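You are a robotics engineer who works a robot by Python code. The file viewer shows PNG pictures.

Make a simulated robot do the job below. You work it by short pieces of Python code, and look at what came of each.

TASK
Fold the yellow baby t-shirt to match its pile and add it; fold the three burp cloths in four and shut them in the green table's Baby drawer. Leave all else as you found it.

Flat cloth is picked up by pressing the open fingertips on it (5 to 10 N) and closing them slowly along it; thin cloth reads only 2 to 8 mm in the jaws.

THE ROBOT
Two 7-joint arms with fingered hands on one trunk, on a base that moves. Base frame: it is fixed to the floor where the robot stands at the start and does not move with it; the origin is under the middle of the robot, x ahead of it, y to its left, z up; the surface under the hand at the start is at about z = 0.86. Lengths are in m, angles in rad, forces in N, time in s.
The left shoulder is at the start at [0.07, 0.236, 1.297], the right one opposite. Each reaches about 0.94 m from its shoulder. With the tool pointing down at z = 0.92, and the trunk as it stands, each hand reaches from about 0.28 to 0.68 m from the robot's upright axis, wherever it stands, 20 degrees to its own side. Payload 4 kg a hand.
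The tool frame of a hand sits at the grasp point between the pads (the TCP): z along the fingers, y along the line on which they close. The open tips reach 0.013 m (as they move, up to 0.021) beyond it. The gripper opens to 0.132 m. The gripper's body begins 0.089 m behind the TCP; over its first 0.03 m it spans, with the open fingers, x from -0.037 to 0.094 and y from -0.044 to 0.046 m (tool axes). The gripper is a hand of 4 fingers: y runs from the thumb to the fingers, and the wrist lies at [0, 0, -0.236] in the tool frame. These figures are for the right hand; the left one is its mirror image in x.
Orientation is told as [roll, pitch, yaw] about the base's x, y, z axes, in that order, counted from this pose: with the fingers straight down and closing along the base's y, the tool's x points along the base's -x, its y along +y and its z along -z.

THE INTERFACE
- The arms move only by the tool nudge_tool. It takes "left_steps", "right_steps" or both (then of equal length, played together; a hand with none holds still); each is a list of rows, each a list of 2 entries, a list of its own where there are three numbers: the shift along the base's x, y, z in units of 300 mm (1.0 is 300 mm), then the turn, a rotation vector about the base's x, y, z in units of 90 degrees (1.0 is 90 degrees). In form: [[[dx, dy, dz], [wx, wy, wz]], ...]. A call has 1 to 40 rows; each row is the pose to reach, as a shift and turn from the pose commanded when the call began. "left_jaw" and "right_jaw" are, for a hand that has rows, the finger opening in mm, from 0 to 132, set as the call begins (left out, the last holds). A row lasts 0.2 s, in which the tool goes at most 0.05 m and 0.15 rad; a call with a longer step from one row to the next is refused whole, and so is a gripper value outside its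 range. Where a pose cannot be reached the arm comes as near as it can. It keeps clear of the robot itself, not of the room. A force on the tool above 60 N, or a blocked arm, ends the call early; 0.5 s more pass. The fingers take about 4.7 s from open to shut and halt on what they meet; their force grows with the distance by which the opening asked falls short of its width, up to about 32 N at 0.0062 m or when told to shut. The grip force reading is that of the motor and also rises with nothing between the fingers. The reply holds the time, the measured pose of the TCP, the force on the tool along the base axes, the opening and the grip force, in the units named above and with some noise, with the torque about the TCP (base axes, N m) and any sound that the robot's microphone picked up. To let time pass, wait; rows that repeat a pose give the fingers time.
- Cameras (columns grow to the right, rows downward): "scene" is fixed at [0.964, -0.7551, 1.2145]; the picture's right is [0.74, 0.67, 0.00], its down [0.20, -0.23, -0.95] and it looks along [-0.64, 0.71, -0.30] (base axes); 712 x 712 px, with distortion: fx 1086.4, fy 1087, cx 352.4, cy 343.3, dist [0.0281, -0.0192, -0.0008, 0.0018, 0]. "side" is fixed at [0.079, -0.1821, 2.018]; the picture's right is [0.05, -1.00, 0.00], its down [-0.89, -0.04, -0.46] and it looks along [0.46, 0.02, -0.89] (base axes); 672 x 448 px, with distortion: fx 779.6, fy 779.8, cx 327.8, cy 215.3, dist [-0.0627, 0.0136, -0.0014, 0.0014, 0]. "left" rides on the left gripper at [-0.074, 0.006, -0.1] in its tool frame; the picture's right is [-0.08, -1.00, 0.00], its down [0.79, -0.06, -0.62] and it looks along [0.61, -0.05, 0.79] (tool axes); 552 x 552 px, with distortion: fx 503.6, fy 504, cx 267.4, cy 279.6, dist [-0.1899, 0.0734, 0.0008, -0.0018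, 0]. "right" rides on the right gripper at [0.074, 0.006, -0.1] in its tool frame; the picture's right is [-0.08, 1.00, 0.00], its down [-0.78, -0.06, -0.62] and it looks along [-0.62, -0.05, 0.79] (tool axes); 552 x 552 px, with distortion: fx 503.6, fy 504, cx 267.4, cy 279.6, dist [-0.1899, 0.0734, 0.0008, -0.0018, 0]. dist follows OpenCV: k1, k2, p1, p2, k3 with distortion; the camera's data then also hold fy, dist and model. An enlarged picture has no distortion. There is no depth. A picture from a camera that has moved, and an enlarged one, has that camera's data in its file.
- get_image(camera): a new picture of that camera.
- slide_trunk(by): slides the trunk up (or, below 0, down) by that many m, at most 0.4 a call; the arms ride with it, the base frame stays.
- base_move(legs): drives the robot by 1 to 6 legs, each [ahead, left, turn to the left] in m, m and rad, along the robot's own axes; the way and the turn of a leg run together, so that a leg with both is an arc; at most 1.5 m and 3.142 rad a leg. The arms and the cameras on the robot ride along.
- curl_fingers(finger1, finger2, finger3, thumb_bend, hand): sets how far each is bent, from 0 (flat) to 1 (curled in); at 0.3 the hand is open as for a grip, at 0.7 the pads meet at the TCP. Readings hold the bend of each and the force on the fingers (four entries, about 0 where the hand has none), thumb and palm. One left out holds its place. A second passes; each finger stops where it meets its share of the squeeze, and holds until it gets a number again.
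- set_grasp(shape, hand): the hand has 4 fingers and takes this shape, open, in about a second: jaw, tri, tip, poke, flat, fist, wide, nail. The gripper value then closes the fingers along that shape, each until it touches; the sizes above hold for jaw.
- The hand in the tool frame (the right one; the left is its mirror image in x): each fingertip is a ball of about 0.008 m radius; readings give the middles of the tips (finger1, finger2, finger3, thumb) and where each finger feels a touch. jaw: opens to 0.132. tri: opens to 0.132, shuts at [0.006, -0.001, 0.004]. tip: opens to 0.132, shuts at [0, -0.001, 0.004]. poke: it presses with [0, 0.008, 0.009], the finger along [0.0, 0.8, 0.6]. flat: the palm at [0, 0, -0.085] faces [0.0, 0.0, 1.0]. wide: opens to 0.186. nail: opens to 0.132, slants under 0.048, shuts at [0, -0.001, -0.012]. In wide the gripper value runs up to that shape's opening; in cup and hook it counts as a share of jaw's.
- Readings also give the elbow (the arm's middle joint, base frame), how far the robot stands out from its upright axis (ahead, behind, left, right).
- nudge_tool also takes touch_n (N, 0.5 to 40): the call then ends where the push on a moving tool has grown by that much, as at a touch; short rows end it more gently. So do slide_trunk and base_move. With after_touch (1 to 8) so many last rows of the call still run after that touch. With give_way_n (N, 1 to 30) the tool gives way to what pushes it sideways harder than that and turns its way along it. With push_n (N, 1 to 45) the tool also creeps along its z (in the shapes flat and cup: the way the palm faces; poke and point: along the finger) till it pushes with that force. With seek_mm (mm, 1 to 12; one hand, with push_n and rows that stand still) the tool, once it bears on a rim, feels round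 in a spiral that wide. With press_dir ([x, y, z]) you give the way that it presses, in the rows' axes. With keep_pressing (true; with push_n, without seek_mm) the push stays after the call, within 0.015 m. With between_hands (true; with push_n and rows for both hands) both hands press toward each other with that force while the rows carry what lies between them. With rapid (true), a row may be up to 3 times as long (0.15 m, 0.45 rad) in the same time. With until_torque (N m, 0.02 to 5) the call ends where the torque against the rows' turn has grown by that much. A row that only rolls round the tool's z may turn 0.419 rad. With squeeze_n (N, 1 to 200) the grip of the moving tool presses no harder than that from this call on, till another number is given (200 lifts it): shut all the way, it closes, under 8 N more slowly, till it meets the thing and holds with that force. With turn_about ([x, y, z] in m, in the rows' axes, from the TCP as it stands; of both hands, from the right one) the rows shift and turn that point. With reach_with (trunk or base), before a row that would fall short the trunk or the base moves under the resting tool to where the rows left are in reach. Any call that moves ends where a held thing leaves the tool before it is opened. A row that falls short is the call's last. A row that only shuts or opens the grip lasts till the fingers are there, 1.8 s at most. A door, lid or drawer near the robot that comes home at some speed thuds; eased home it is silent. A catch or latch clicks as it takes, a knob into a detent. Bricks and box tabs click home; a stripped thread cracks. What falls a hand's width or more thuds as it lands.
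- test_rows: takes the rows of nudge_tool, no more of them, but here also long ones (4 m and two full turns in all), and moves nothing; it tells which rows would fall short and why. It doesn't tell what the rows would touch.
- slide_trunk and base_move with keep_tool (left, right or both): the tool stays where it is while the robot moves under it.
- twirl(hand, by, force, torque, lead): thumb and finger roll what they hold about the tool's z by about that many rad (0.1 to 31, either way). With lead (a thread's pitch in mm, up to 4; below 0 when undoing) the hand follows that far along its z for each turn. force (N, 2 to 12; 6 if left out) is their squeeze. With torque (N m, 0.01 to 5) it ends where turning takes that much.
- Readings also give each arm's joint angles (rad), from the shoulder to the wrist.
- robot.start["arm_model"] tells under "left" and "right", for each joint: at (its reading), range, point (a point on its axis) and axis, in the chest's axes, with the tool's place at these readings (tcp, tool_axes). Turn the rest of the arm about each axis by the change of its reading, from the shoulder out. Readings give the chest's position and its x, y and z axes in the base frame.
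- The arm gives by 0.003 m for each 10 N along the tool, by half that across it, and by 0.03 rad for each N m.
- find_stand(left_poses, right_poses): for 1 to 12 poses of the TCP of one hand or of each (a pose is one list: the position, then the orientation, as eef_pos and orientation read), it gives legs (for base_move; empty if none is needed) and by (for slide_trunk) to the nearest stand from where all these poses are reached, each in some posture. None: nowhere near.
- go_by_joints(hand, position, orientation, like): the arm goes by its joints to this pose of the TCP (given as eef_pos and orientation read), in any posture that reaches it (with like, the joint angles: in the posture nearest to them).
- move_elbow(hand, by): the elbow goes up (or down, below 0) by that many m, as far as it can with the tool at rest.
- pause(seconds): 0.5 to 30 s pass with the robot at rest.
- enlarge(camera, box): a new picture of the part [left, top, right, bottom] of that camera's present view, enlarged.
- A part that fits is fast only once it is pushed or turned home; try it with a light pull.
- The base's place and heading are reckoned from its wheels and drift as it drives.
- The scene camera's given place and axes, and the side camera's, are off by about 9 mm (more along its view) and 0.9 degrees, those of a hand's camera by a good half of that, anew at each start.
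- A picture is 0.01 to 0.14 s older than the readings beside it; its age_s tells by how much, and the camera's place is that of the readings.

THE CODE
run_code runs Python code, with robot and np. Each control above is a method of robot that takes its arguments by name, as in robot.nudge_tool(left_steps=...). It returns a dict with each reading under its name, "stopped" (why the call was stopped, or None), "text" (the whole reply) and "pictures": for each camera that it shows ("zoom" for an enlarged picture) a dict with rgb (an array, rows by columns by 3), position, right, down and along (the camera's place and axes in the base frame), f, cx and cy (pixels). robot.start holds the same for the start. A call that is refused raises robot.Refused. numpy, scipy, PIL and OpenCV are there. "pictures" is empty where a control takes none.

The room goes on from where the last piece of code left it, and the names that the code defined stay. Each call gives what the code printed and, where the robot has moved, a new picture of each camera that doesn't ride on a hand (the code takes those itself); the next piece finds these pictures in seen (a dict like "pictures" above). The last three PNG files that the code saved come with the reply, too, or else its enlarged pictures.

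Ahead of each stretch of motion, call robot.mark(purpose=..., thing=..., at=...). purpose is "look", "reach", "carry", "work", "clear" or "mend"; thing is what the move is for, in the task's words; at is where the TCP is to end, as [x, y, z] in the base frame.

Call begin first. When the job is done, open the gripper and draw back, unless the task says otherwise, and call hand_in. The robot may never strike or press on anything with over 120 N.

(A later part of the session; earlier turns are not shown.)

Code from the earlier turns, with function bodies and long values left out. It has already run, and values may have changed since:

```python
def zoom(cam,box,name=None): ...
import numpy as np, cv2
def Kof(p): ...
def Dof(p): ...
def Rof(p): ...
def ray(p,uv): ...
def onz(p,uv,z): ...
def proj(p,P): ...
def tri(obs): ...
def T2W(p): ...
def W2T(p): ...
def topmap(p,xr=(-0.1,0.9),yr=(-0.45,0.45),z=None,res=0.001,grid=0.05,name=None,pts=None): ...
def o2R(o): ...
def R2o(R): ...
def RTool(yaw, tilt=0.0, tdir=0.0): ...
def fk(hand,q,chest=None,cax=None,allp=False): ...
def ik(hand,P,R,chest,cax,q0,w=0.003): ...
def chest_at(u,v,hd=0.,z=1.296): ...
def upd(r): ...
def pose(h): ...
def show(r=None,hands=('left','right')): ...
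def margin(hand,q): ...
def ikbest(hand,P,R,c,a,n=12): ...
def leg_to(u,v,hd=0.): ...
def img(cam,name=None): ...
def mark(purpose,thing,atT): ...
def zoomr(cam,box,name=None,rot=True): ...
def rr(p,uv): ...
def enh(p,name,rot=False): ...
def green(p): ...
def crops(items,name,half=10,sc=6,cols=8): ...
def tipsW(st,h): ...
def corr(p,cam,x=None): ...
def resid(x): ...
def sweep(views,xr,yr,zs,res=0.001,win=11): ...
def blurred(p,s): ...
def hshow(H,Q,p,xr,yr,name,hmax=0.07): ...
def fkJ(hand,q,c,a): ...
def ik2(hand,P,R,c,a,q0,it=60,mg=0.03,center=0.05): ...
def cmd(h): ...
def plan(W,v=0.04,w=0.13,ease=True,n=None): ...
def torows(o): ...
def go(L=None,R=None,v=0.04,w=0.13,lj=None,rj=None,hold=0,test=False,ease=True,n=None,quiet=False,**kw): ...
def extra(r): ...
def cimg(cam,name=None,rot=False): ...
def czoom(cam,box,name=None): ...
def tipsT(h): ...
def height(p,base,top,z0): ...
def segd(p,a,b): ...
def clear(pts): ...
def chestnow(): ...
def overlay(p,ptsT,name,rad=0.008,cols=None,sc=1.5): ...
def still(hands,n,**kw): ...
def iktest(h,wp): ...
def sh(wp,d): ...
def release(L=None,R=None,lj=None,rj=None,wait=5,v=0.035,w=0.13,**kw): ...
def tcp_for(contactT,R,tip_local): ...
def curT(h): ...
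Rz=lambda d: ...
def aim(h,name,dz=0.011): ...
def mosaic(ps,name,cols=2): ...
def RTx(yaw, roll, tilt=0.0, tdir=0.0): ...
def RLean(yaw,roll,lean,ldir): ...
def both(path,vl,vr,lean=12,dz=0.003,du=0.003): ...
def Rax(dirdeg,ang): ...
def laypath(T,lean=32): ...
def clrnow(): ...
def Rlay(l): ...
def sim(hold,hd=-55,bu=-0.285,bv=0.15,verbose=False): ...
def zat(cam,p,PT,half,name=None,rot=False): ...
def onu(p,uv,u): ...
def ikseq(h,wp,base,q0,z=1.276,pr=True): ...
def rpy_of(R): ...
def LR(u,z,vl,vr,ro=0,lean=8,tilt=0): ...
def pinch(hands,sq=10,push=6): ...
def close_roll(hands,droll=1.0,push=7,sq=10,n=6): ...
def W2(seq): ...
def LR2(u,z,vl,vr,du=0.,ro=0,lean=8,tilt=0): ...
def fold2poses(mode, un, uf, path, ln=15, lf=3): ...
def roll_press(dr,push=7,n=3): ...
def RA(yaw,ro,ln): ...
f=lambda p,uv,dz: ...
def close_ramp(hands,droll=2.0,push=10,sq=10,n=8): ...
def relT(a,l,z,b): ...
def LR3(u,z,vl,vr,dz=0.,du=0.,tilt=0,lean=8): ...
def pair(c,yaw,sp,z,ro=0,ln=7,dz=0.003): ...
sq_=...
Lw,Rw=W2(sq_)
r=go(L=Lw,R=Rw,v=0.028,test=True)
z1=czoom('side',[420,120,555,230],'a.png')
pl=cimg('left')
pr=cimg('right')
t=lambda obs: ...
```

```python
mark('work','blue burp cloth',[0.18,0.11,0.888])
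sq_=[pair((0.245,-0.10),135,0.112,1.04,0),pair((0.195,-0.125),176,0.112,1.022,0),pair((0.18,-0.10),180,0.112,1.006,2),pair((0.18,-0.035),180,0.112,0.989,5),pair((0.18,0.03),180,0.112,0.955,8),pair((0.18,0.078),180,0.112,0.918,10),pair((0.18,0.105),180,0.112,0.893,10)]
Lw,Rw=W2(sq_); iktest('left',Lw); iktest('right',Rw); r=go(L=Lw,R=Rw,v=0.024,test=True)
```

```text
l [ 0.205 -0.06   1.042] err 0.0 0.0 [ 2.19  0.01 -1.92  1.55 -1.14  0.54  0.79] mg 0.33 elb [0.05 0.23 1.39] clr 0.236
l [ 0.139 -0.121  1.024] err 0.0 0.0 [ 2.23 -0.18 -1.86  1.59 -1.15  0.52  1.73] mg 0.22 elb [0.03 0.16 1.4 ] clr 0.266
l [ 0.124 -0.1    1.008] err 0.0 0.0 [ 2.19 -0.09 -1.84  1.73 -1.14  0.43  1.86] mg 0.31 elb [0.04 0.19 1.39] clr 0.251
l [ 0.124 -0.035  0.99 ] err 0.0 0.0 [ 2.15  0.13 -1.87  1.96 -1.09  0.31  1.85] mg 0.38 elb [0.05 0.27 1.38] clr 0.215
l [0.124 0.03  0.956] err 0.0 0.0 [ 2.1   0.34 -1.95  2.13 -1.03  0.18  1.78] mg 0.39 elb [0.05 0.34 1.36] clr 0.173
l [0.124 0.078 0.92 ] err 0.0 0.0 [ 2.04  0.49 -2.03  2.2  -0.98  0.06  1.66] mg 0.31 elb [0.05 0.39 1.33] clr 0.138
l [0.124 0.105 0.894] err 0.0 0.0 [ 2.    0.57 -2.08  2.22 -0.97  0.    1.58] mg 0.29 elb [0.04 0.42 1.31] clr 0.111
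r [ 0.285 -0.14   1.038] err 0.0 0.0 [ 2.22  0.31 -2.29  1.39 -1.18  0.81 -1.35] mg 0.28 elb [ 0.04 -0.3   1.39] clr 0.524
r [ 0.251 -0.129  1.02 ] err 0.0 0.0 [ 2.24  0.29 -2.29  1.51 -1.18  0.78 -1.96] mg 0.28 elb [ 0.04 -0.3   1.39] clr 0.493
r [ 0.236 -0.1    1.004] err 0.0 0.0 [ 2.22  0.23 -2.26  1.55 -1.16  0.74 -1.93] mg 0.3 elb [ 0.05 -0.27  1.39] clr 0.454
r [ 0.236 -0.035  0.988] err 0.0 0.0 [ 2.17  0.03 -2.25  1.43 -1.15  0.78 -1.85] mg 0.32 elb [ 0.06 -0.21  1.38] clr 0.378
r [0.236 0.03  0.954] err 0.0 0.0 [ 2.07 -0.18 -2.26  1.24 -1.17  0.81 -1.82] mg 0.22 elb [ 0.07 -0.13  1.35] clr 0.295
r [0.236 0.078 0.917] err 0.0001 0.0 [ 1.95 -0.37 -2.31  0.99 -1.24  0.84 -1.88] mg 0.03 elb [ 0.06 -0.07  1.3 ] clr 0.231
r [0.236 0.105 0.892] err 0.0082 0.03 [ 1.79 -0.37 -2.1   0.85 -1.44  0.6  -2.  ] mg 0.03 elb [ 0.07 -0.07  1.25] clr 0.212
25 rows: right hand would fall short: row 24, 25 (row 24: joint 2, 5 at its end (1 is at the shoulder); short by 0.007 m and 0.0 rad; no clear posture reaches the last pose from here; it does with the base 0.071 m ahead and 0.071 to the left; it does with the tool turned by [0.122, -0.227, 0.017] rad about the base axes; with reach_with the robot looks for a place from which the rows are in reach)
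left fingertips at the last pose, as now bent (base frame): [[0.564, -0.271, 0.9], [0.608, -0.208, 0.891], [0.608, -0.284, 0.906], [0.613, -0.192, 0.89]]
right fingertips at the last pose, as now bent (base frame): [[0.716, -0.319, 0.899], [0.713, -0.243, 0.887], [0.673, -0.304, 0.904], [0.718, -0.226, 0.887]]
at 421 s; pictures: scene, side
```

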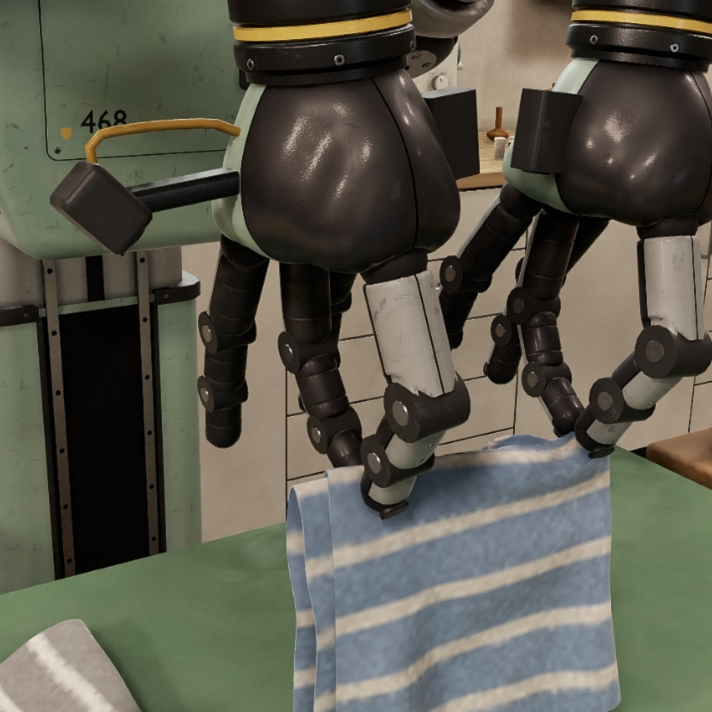

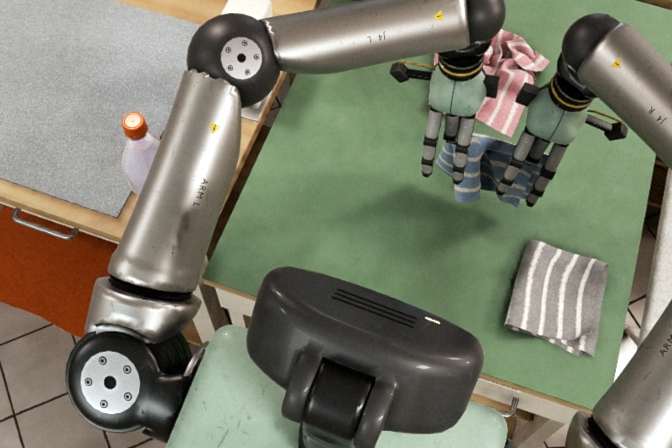

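```python
def pair(c,yaw,sp,z,ro=0,ln=7,dz=0.003,lr=None):
    d=np.array([np.cos(np.radians(yaw)),np.sin(np.radians(yaw))])*sp/2
    lr=ln if lr is None else lr
    return ([c[0]+d[0],c[1]+d[1],z+dz/2],RA(yaw,ro,ln)),([c[0]-d[0],c[1]-d[1],z-dz/2],RA(yaw,ro,-lr))
k=dict(ln=11,lr=3)
sq_=[pair((0.245,-0.10),135,0.112,1.04,0,9,lr=5),pair((0.19,-0.128),176,0.112,1.022,0,**k),pair((0.176,-0.11),180,0.112,1.005,2,**k),pair((0.176,-0.05),180,0.112,0.989,5,**k),pair((0.176,0.012),180,0.112,0.955,8,**k),pair((0.176,0.058),180,0.112,0.918,10,**k),pair((0.176,0.083),180,0.112,0.894,10,**k)]
Lw,Rw=W2(sq_); r=go(L=Lw,R=Rw,v=0.024,test=True)
if 'every row' in r['text']:
    go(L=Lw,R=Rw,v=0.024)
    pl=cimg('left'); pr=cimg('right'); mosaic([pl,pr],'a.png',2)
```

```text
24 rows: every row is in reach
left fingertips at the last pose, as now bent (base frame): [[0.554, -0.291, 0.899], [0.598, -0.228, 0.892], [0.597, -0.304, 0.908], [0.604, -0.212, 0.891]]
right fingertips at the last pose, as now bent (base frame): [[0.706, -0.338, 0.901], [0.704, -0.263, 0.888], [0.662, -0.324, 0.903], [0.709, -0.246, 0.888]]
L T [0.1206 0.083  0.8944] o [  9.8  11.1 180. ] open 0.0059 gf 10.5 F [1.5 0.  0.6] ff [0.0, 0.1, 0.0, 0.1, 0.0, 0.1] q [ 1.92  0.52 -1.97  2.26 -1.07 -0.12  1.67] elb [0.06 0.4  1.3 ]
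R T [0.2315 0.0825 0.8931] o [  9.7  -2.8 180. ] open 0.0003 gf 9.9 F [-1.1  0.8  0. ] ff [0.1, 0.0, 0.1, 0.0, 0.1, 0.0] q [ 1.95 -0.32 -2.25  1.14 -1.16  0.68 -1.72] elb [ 0.07 -0.09  1.3 ]
t 427.4 base [-0.31   0.009] 0.4 chest z 1.2009
at 428 s; pictures: scene, side, a.png
```

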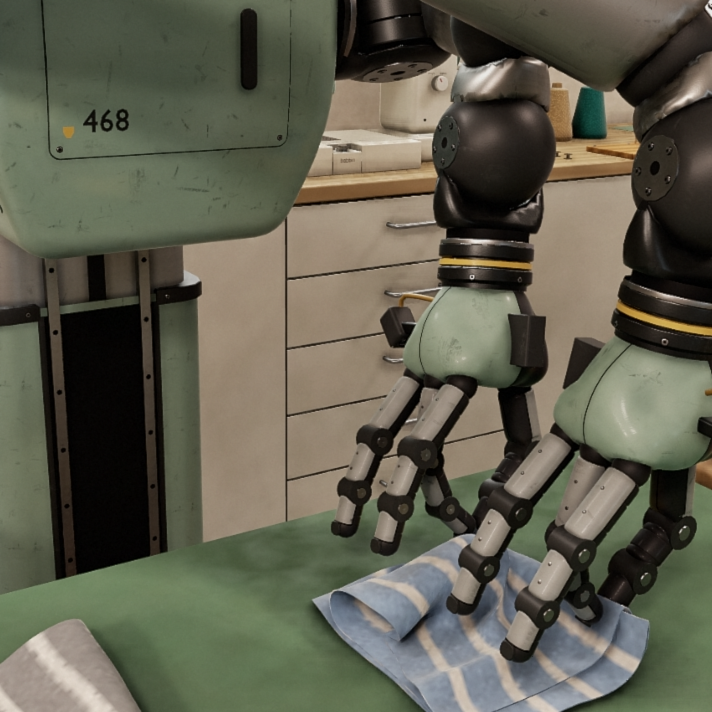

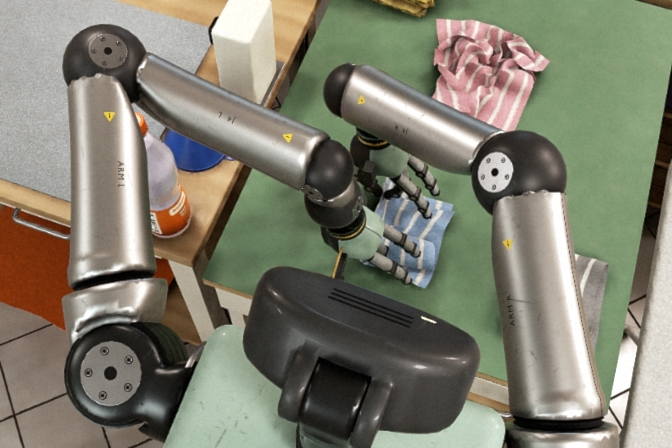

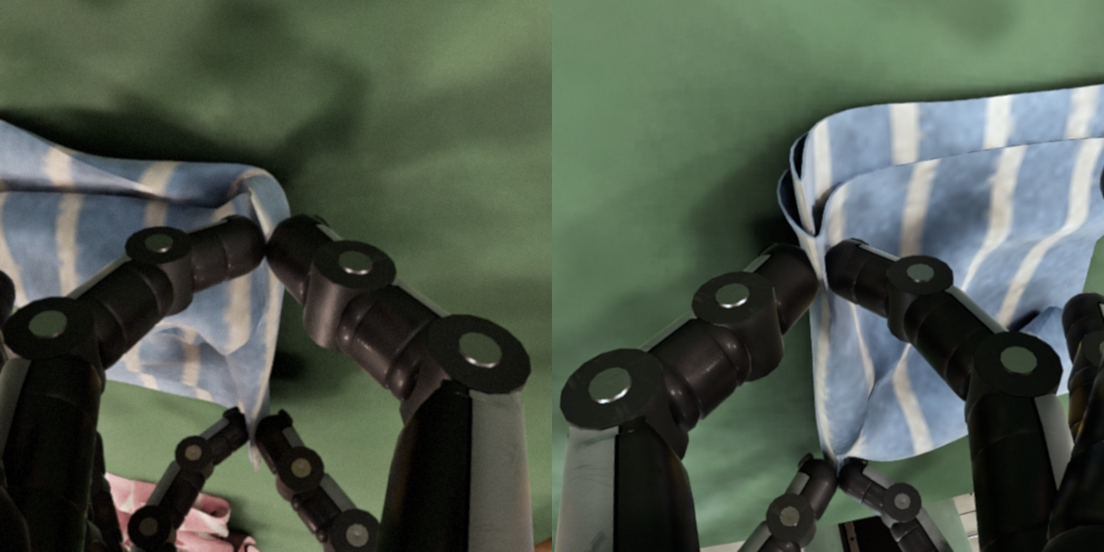

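```python
mark('clear','blue burp cloth',[0.12,0.06,0.93])
a,b=pair((0.176,0.085),180,0.112,0.890,9,**k); a2,b2=pair((0.176,0.085),180,0.118,0.905,8,**k)
release(L=[a,a2],R=[b,b2],lj=30,rj=30,wait=3,v=0.006)
zc=czoom('scene',[290,490,570,712],'a.png'); zs=czoom('side',[350,180,485,300],'b.png'); pl=cimg('left'); pr=cimg('right'); mosaic([pl,pr],'c.png',2)
```

```text
L T [0.1165 0.0851 0.9072] o [  8.   10.7 180. ] open 0.03 gf 0.1 F [ 0.5  0.5 -0.3] ff [0.0, 0.0, 0.0, 0.0, 0.0, 0.0] q [ 1.95  0.5  -1.95  2.27 -1.11 -0.07  1.71] elb [0.06 0.39 1.31]
R T [0.2355 0.0847 0.9038] o [  8.4  -3.  179.9] open 0.0294 gf 0.0 F [-0.   0.5 -0.2] ff [0.0, 0.1, 0.0, 0.0, 0.0, 0.0] q [ 1.94 -0.3  -2.21  1.12 -1.21  0.66 -1.76] elb [ 0.07 -0.09  1.3 ]
t 430.4 base [-0.31   0.009] 0.4 chest z 1.2002
left joints allow a turn about the tool's z of: [4.712, -1.222]
right joints allow a turn about the tool's z of: [4.887, -1.222]
at 430 s; pictures: scene, side, a.png, b.png, c.png
```

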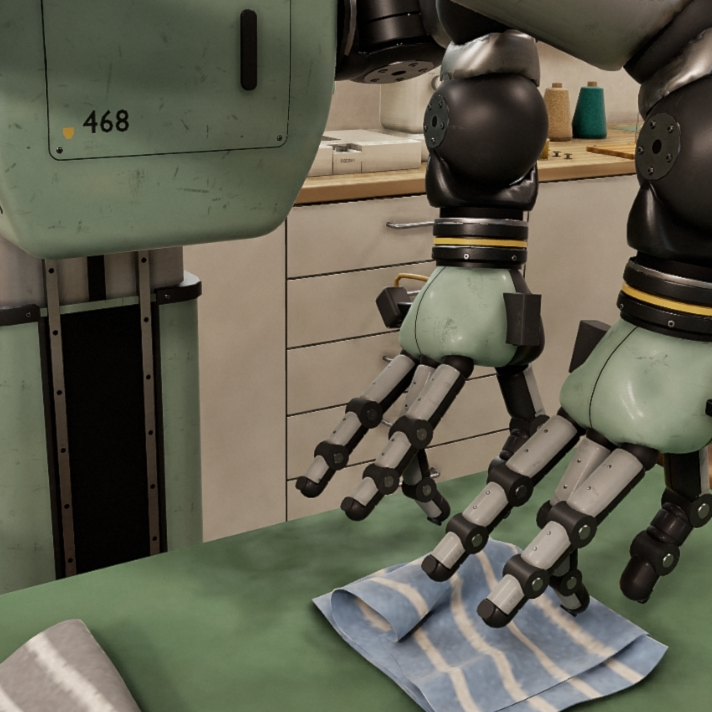

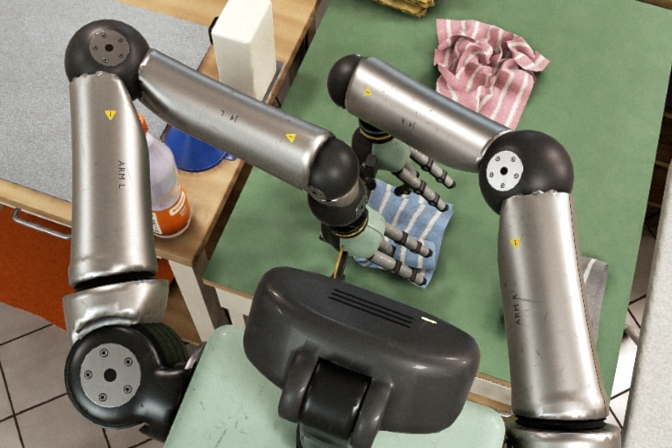

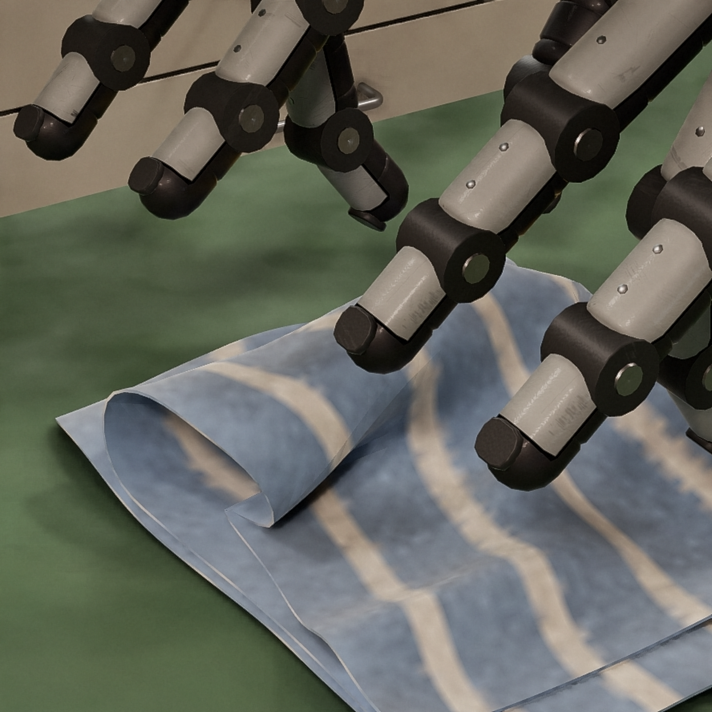

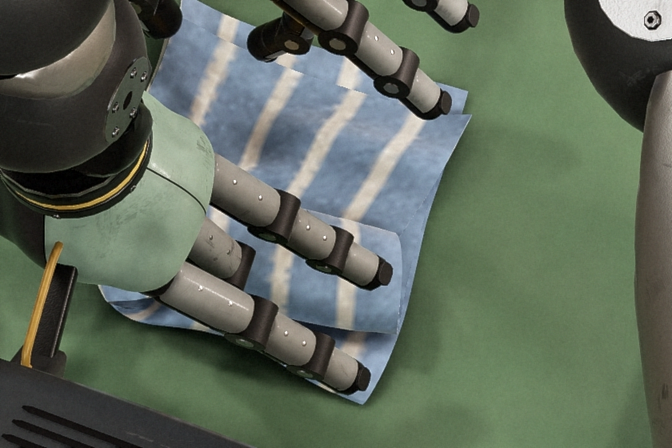

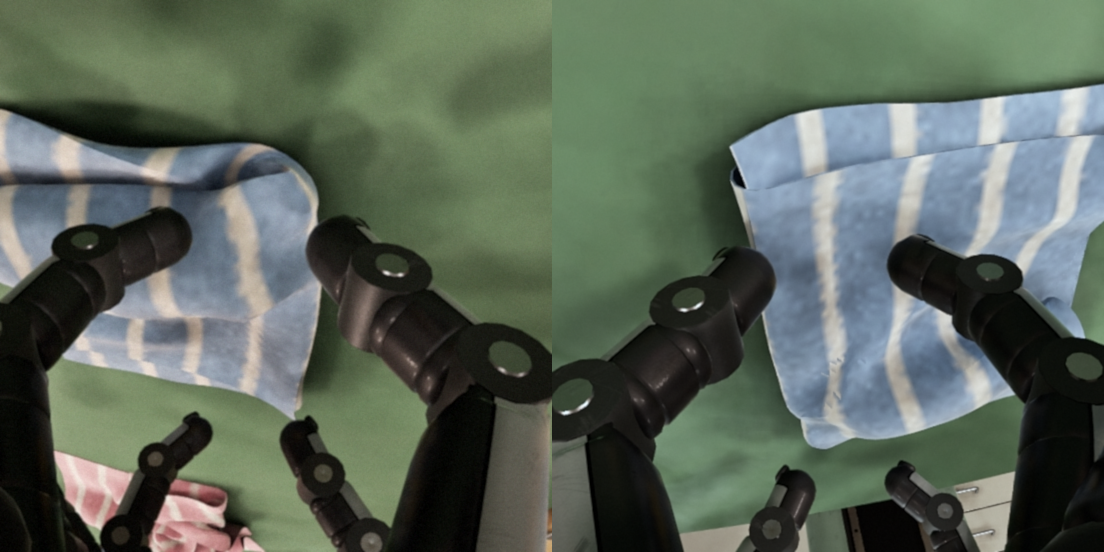

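```python
print('flap tip',t([(zc,(272,526)),(zs,(400,232))]),'tube near',t([(zc,(112,400)),(zs,(396,335))]),'corner',t([(zc,(56,418)),(zs,(364,404))]))
pc=cimg('scene')
for z in (0.86,0.90,0.94):
    print(z,[np.round(W2T(onz(pc,uv,z))[0][:2],2) for uv in ((290,204),(530,183),(700,168))])
zr=czoom('right',[380,430,552,552],'a.png')
p00=corr(robot.start['pictures']['side'],'side')
for z in (0.78,0.80,0.82): print(z,[np.round(W2T(onz(p00,(x/1.5,y/1.5),z))[0][:2],3) for x,y in ((409,503),(503,535),(415,478),(514,511),(594,530))])
```

```text
flap tip (array([ 0.186, -0.013,  0.869]), np.float64(0.0007)) tube near (array([ 0.134, -0.024,  0.878]), np.float64(0.0011)) corner (array([ 0.107, -0.021,  0.858]), np.float64(0.0006))
0.86 [array([-1.08,  0.6 ]), array([-1.07,  1.15]), array([-1.06,  1.63])]
0.9 [array([-0.89,  0.5 ]), array([-0.88,  0.98]), array([-0.87,  1.41])]
0.94 [array([-0.69,  0.4 ]), array([-0.69,  0.82]), array([-0.68,  1.19])]
0.78 [array([-0.024,  0.196]), array([-0.024,  0.086]), array([0.006, 0.2  ]), array([0.006, 0.083]), array([ 0.014, -0.007])]
0.8 [array([-0.03 ,  0.192]), array([-0.03 ,  0.084]), array([-0.001,  0.196]), array([-0.001,  0.081]), array([ 0.008, -0.007])]
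0.82 [array([-0.036,  0.189]), array([-0.036,  0.082]), array([-0.007,  0.193]), array([-0.007,  0.079]), array([ 0.001, -0.007])]
at 430 s; pictures: a.png
```

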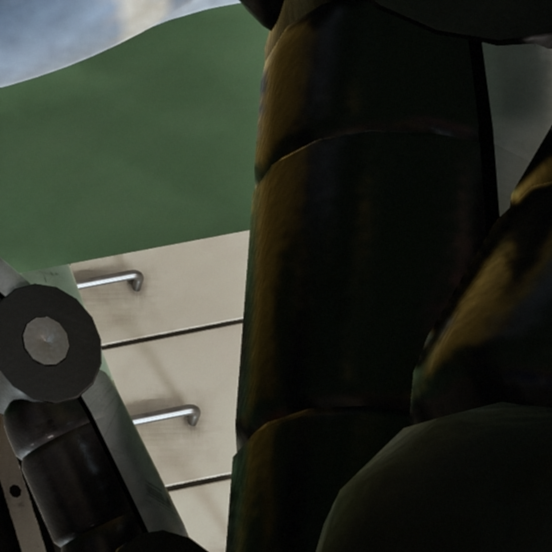

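```python
H=[(450,219),(447,286),(443,350),(440,412),(437,469)]
for i,h in enumerate(H):
    print(i,t([(pc,h),(zr,(139,273))]),t([(pc,h),(zr,(196,408))]))
print(W2T(np.array(pc['position'])))
```

```text
0 (array([0.184, 0.047, 1.028]), np.float64(0.0785)) (array([0.169, 0.047, 1.029]), np.float64(0.0733))
1 (array([0.169, 0.047, 1.004]), np.float64(0.061)) (array([0.158, 0.047, 1.006]), np.float64(0.055))
2 (array([0.157, 0.046, 0.98 ]), np.float64(0.0434)) (array([0.15 , 0.046, 0.984]), np.float64(0.0368))
3 (array([0.151, 0.044, 0.958]), np.float64(0.0257)) (array([0.147, 0.043, 0.964]), np.float64(0.0187))
4 (array([0.148, 0.041, 0.939]), np.float64(0.0091)) (array([0.148, 0.039, 0.947]), np.float64(0.0019))
[ 0.62407661 -0.31626271  1.21441118]
at 430 s; pictures: none, as the robot has not moved
```

```python
for U in (-0.8,-0.9,-1.0,-1.1):
    a=[onu(pc,h,U)[2] for h in H]; b=[onu(zr,p,U)[2] for p in ((139,273),(196,408))]
    print(U,'scene',np.round(a,3),'hand',np.round(b,3),'door bottom',round(onu(pc,(660,442),U)[2],3),'top',round(onu(pc,(530,183),U)[2],3),round(onu(pc,(530,172),U)[2],3), 'v hand',round(onu(zr,(139,273),U)[1],2))
```

```text
-0.8 scene [0.869 0.755 0.642 0.528 0.42 ] hand [0.525 0.631] door bottom 0.356 top 0.916 0.935 v hand -0.27
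-0.9 scene [0.844 0.722 0.602 0.48  0.365] hand [0.483 0.597] door bottom 0.296 top 0.895 0.915 v hand -0.3
-1.0 scene [0.82  0.69  0.561 0.432 0.309] hand [0.44  0.564] door bottom 0.236 top 0.874 0.896 v hand -0.33
-1.1 scene [0.796 0.658 0.521 0.384 0.253] hand [0.398 0.531] door bottom 0.176 top 0.853 0.876 v hand -0.36
at 430 s; pictures: none, as the robot has not moved
```

```python
mark('work','blue burp cloth',[0.12,0.02,0.89])
RB=RA(180,0,6)
Lw=[([0.118,0.075,0.918],RA(180,5,10)),([0.17,0.03,0.918],RA(180,1,7)),([0.206,0.018,0.903],RB),([0.205,0.018,0.884],RB)]
Rw=[([0.25,0.04,0.97],RA(178,6,-4)),([0.25,-0.10,1.03],RA(145,2,-6)),([0.2,-0.19,1.04],RA(110,0,-6)),([0.17,-0.22,1.04],RA(90,0,-6))]
r=go(L=Lw,R=Rw,v=0.035,test=True)
if 'every row' in r['text']:
    go(L=Lw,R=Rw,v=0.035)
    pc0=czoom('scene',[290,490,690,712])
    go(L=[([0.165,0.018,0.883],RB),([0.132,0.018,0.885],RB),([0.118,0.02,0.905],RB)],v=0.009)
    pc1=czoom('scene',[290,490,690,712]); mosaic([pc0,pc1],'a.png',2)
```

```text
16 rows: every row is in reach
left fingertips at the last pose, as now bent (base frame): [[0.609, -0.402, 0.893], [0.656, -0.333, 0.879], [0.655, -0.411, 0.894], [0.669, -0.287, 0.88]]
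right fingertips at the last pose, as now bent (base frame): [[0.454, -0.522, 1.049], [0.537, -0.522, 1.034], [0.468, -0.479, 1.053], [0.582, -0.536, 1.037]]
L T [0.2044 0.0189 0.884 ] o [1.000e-01 6.300e+00 1.798e+02] open 0.03 gf 0.1 F [ 0.2  0.4 -0.2] ff [0.0, 0.0, 0.1, 0.1, 0.0, 0.0] q [ 1.89  0.15 -1.98  1.72 -1.16  0.14  1.54] elb [0.09 0.28 1.3 ]
R T [ 0.169  -0.2197  1.0399] o [-0.3 -5.9 90.1] open 0.0294 gf 0.0 F [0.  0.3 0. ] ff [0.0, 0.0, 0.1, 0.0, 0.0, 0.0] q [ 2.35  0.82 -2.11  2.   -1.31  0.52 -0.43] elb [-0.04 -0.46  1.37]
t 434.9 base [-0.31   0.009] 0.4 chest z 1.1998
L T [0.1183 0.0198 0.905 ] o [  -0.2    5.9 -179.8] open 0.0304 gf 0.1 F [0.9 0.1 0. ] ff [0.1, 0.0, 0.0, 0.0, 0.0, 0.1] q [ 1.93  0.19 -1.89  2.02 -1.22  0.11  1.81] elb [0.09 0.29 1.31]
t 438.0 base [-0.31   0.009] 0.4 chest z 1.2005
at 438 s; pictures: scene, side, a.png
```

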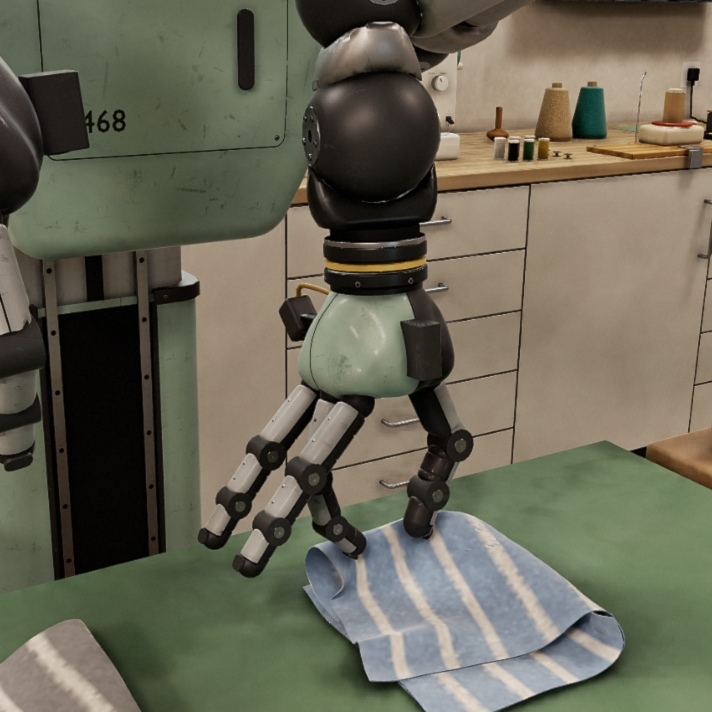

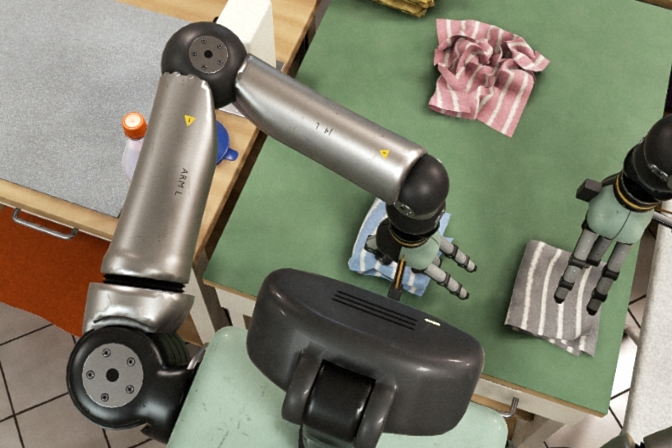

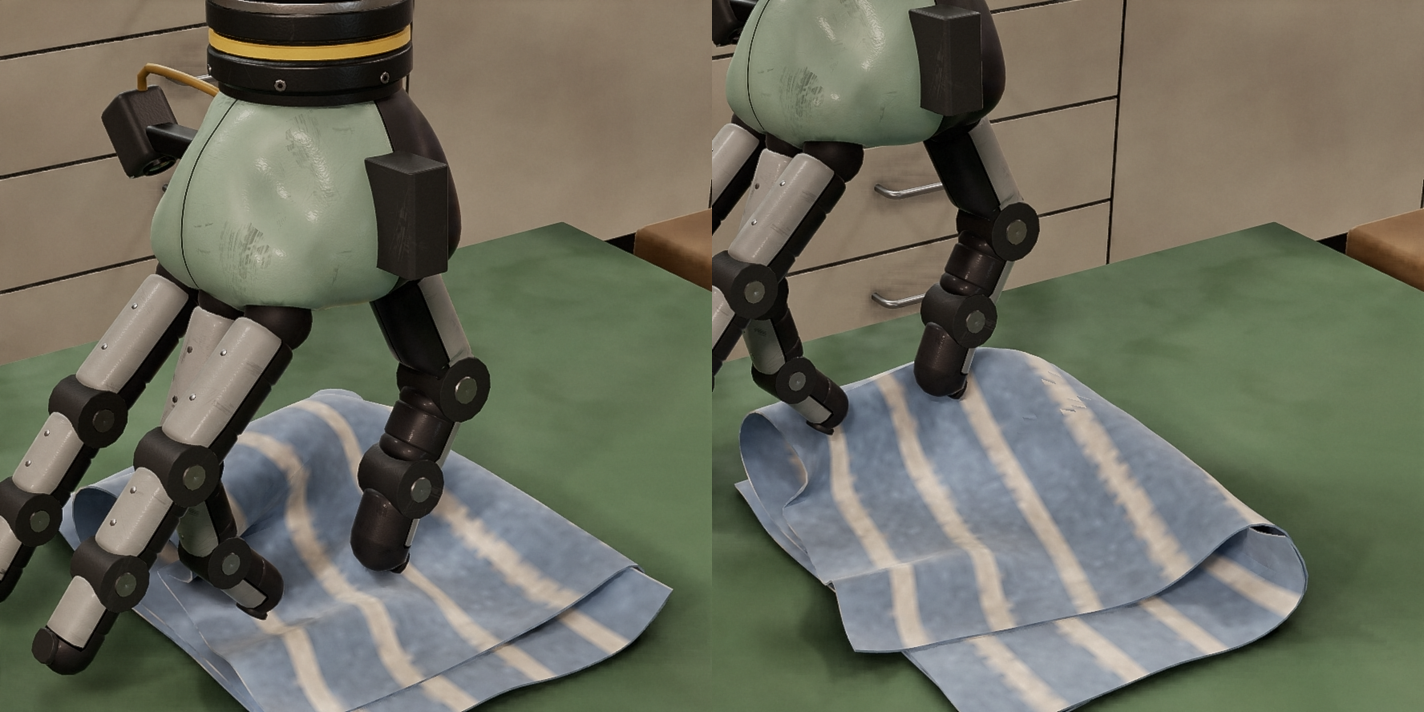

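```python
pl=cimg('left'); zs=czoom('side',[330,180,480,310]); 
mark('mend','blue burp cloth',[0.2,0.02,0.884])
go(L=[([0.110,0.016,0.897],RB),([0.118,0.016,0.886],RB),([0.15,0.016,0.883],RB),([0.175,0.016,0.883],RB)],v=0.008)
pl1=cimg('left'); pc1=czoom('scene',[290,490,690,712],'b.png'); zs1=czoom('side',[330,180,480,310]); mosaic([zs,zs1],'a.png',2)
```

```text
L T [0.175  0.015  0.8828] o [  -0.3    5.8 -179.9] open 0.0304 gf 0.0 F [ 0.1 -0.1  0. ] ff [0.0, 0.1, 0.0, 0.0, 0.0, 0.0] q [ 1.88  0.16 -1.96  1.81 -1.18  0.12  1.63] elb [0.09 0.28 1.3 ]
t 440.6 base [-0.31   0.009] 0.4 chest z 1.2008
at 441 s; pictures: scene, side, b.png, a.png
```

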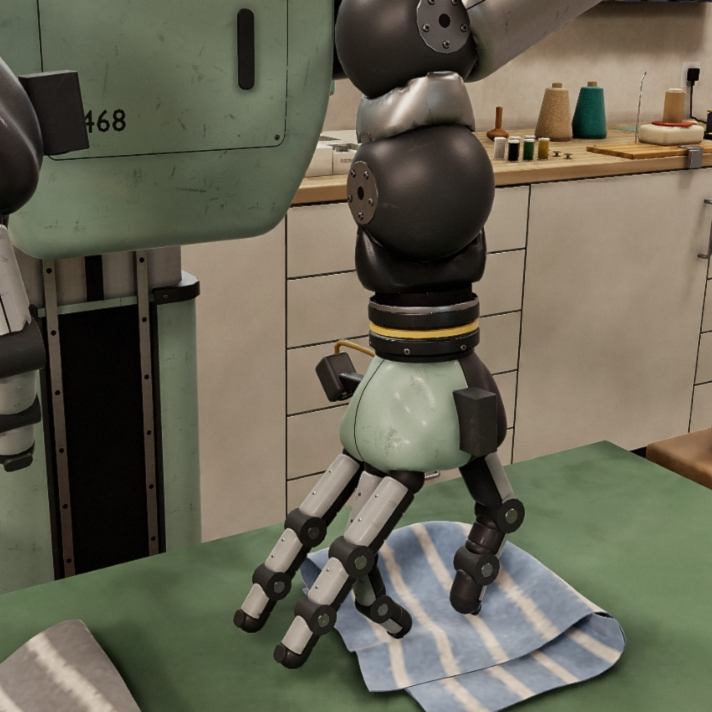

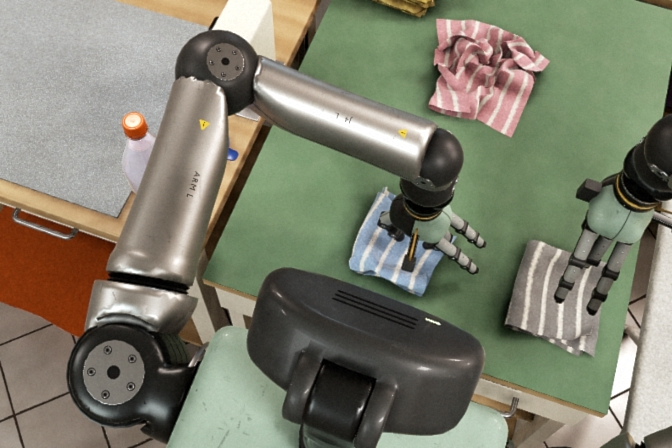

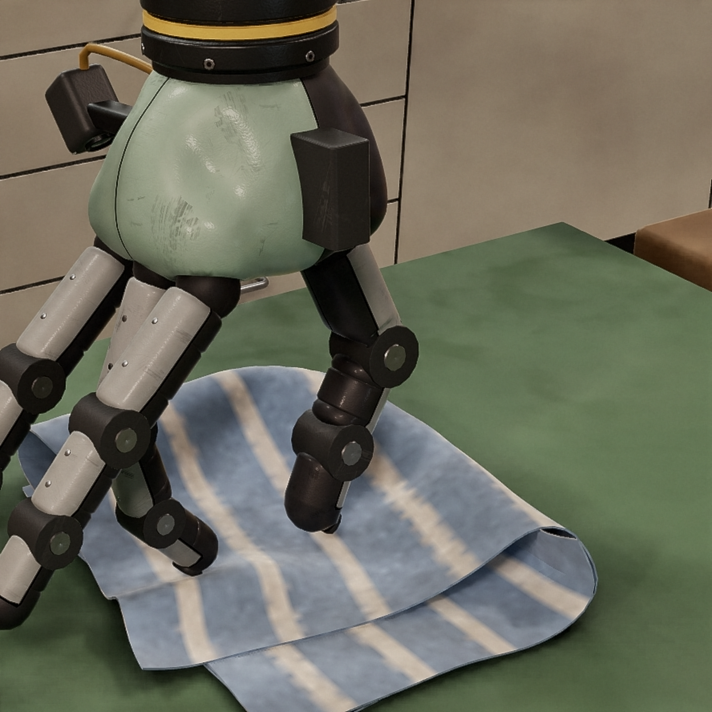

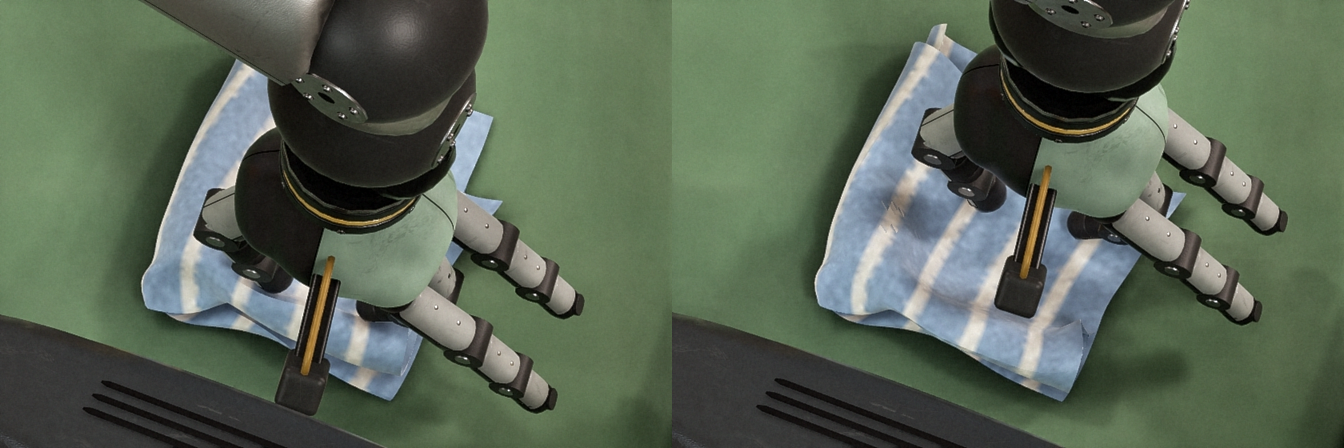

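```python
go(L=[([0.18,0.016,0.8797],RB),([0.203,0.016,0.8795],RB)],v=0.004)
pc1=czoom('scene',[290,490,690,712],'b.png'); zs2=czoom('side',[330,180,480,310]); mosaic([zs1,zs2],'a.png',2)
```

```text
L T [0.2032 0.0162 0.8797] o [  0.3   5.9 179.7] open 0.0304 gf 0.0 F [0.1 0.1 0. ] ff [0.0, 0.0, 0.1, 0.0, 0.0, 0.1] q [ 1.87  0.15 -1.98  1.72 -1.16  0.13  1.54] elb [0.09 0.28 1.29]
t 442.8 base [-0.31   0.009] 0.4 chest z 1.2008
at 443 s; pictures: scene, side, b.png, a.png
```

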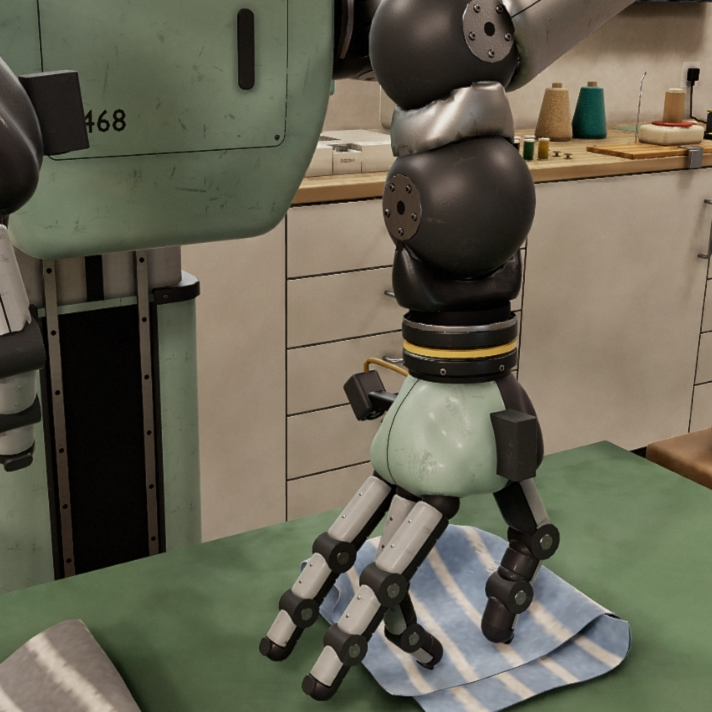

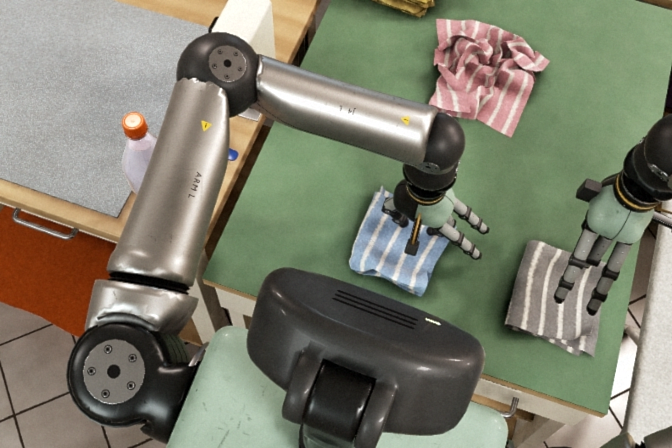

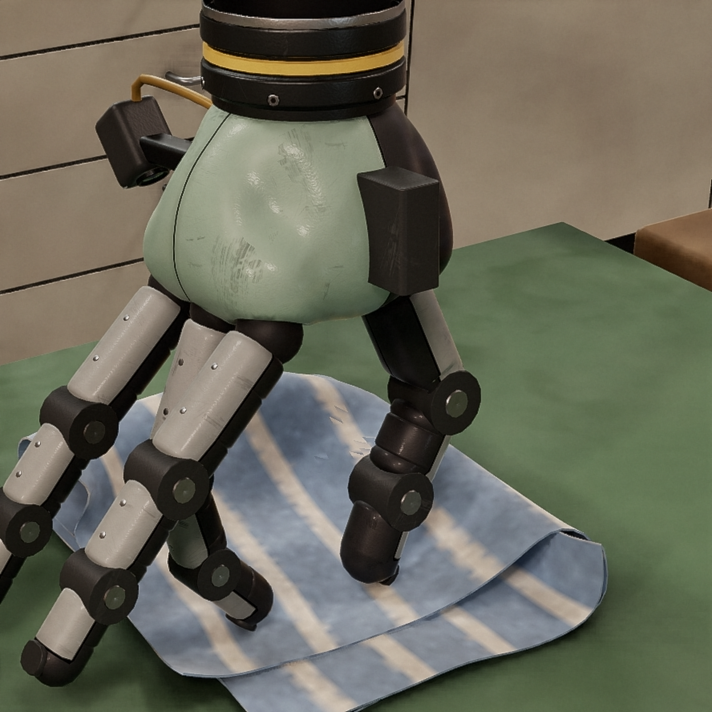

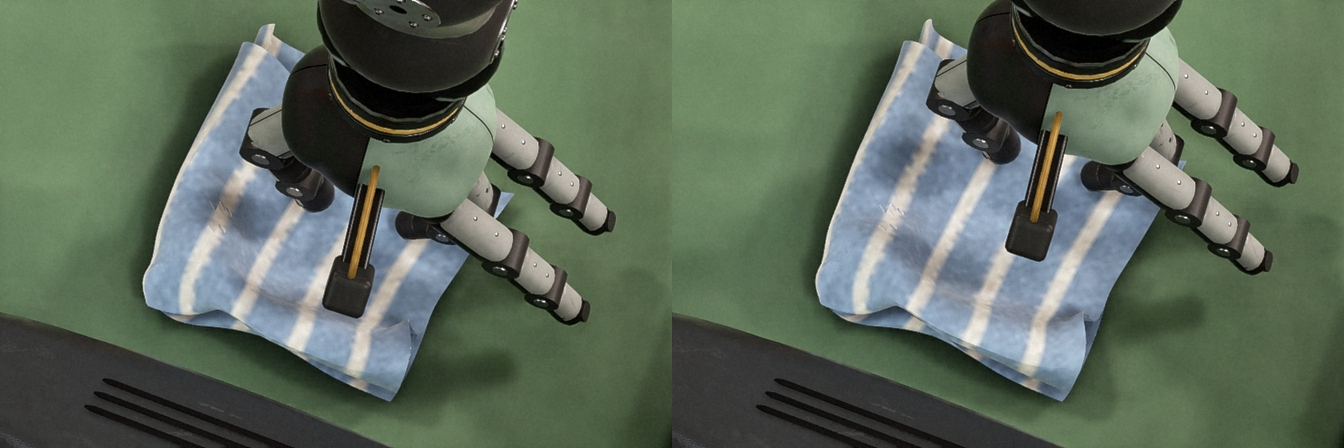

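```python
BNOW=(-0.31,0.009,0.4)
def eq(wp,b,dz=0.):
    out=[]
    for p,R in wp:
        h=np.radians(b[2]); d=np.array(p[:2])-np.array(b[:2]); a=d@[np.cos(h),np.sin(h)]; l=d@[-np.sin(h),np.cos(h)]
        out.append((relT(a,l,p[2]+dz,BNOW),Rz(BNOW[2]-b[2])@R))
    return out
def RH(t,ln): return Rax(90,-t)@RLean(90,0,ln,-90)
for b in ((-0.54,-0.05,0),(-0.54,-0.05,-15),(-0.55,0.0,-20)):
  for t_,ln in ((30,10),):
    print('base',b,t_,ln)
    wp=[([-0.05,0.138,0.90],RH(t_,ln)),([-0.03,0.138,0.80],RH(t_,ln)),([-0.16,0.138,0.80],RH(t_,ln)),([-0.24,0.138,0.80],RH(t_,ln)),([-0.29,0.138,0.80],RH(t_,ln))]
    w=eq(wp,b); iktest('left',w); r=go(L=w,v=0.045,test=True)
```

```text
base (-0.54, -0.05, 0) 30 10
l [0.179 0.2   0.9  ] err 0.0 0.0 [ 2.02  0.91 -2.23  2.36 -0.86 -0.47 -0.34] mg 0.15 elb [-0.03  0.51  1.28] clr 0.061
l [0.199 0.201 0.8  ] err 0.0 0.0 [ 1.71  0.88 -2.24  2.17 -0.62 -0.62 -0.6 ] mg 0.33 elb [-0.    0.5   1.21] clr -0.009
l [0.069 0.2   0.8  ] err 0.0026 0.002 [ 0.1   0.86 -0.46  2.48 -1.44 -1.   -0.8 ] mg 0.03 elb [-0.19  0.5   0.97] clr 0.071
l [-0.011  0.199  0.8  ] err 0.0506 0.024 [-0.54 -0.16  0.39  2.48 -1.44 -1.12 -2.08] mg 0.03 elb [-0.39  0.2   0.89] clr 0.161
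l [-0.061  0.199  0.8  ] err 0.0675 0.085 [-0.67 -0.37  0.62  2.48 -1.44 -0.89 -2.4 ] mg 0.03 elb [-0.43  0.14  0.93] clr 0.197
28 rows: left hand would fall short: row 24, 25, 26, 27, 28 (row 24: joint 4 at its end (1 is at the shoulder); short by 0.019 m and 0.0 rad; the last pose is in reach with the trunk moved by 0.1 m; with reach_with the robot looks for a place from which the rows are in reach)
left fingertips at the last pose, as now bent (base frame): [[0.377, -0.012, 0.755], [0.442, -0.058, 0.784], [0.36, -0.055, 0.763], [0.481, -0.069, 0.809]]
base (-0.54, -0.05, -15) 30 10
l [0.112 0.32  0.9  ] err 0.013 0.023 [ 0.45  1.29 -0.43  2.48 -1.44 -0.54 -0.44] mg 0.03 elb [-0.17  0.58  1.12] clr 0.042
l [0.132 0.326 0.8  ] err 0.0 0.0 [ 0.12  1.26 -0.48  2.32 -0.96 -0.78 -0.86] mg 0.19 elb [-0.2   0.58  1.09] clr -0.0
l [0.006 0.291 0.8  ] err 0.0383 0.031 [-0.53  0.22  0.47  2.48 -1.44 -0.98 -1.56] mg 0.03 elb [-0.39  0.34  0.9 ] clr 0.121
l [-0.071  0.27   0.8  ] err 0.0656 0.099 [-0.66 -0.37  0.88  2.48 -1.44 -0.74 -2.28] mg 0.03 elb [-0.43  0.14  0.93] clr 0.201
l [-0.119  0.257  0.8  ] err 0.0685 0.125 [-1.12 -0.37  0.62  2.48 -0.93 -0.47 -2.61] mg 0.03 elb [-0.53  0.14  1.03] clr 0.278
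26 rows: left hand would fall short: row 12, 13, 14, 15, 21, 22, 23, 24, 25, 26 (row 12: joint 4, 5 at its end (1 is at the shoulder); short by 0.012 m and 0.105 rad; the last pose is in reach with the trunk moved by 0.1 m; with reach_with the robot looks for a place from which the rows are in reach)
left fingertips at the last pose, as now bent (base frame): [[0.328, 0.037, 0.755], [0.403, 0.01, 0.784], [0.323, -0.008, 0.763], [0.444, 0.009, 0.809]]
base (-0.55, 0.0, -20) 30 10
l [0.111 0.313 0.9  ] err 0.0188 0.032 [ 0.92  1.29 -0.96  2.48 -1.44 -0.57 -0.22] mg 0.03 elb [-0.14  0.58  1.14] clr 0.05
l [0.129 0.32  0.8  ] err 0.0 0.0 [ 0.64  1.32 -1.08  2.34 -0.93 -0.84 -0.63] mg 0.17 elb [-0.17  0.58  1.12] clr 0.006
l [0.007 0.274 0.8  ] err 0.0439 0.014 [-0.46 -0.17  0.54  2.48 -1.44 -1.19 -1.86] mg 0.03 elb [-0.37  0.2   0.88] clr 0.139
l [-0.068  0.246  0.8  ] err 0.0733 0.089 [-1.08 -0.37  0.22  2.48 -0.37 -0.74 -2.92] mg 0.03 elb [-0.52  0.13  1.02] clr 0.243
l [-0.114  0.229  0.8  ] err 0.081 0.117 [-1.12 -0.37  0.42  2.48 -0.72 -0.63 -2.68] mg 0.03 elb [-0.53  0.13  1.03] clr 0.264
25 rows: left hand would fall short: row 11, 12, 13, 14, 19, 20, 21, 22, 23, 24, 25 (row 11: joint 4, 5 at its end (1 is at the shoulder); short by 0.013 m and 0.087 rad; the last pose is in reach with the trunk moved by 0.1 m; with reach_with the robot looks for a place from which the rows are in reach)
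left fingertips at the last pose, as now bent (base frame): [[0.323, 0.001, 0.755], [0.399, -0.02, 0.784], [0.322, -0.044, 0.763], [0.44, -0.017, 0.809]]
at 443 s; pictures: scene, side
```

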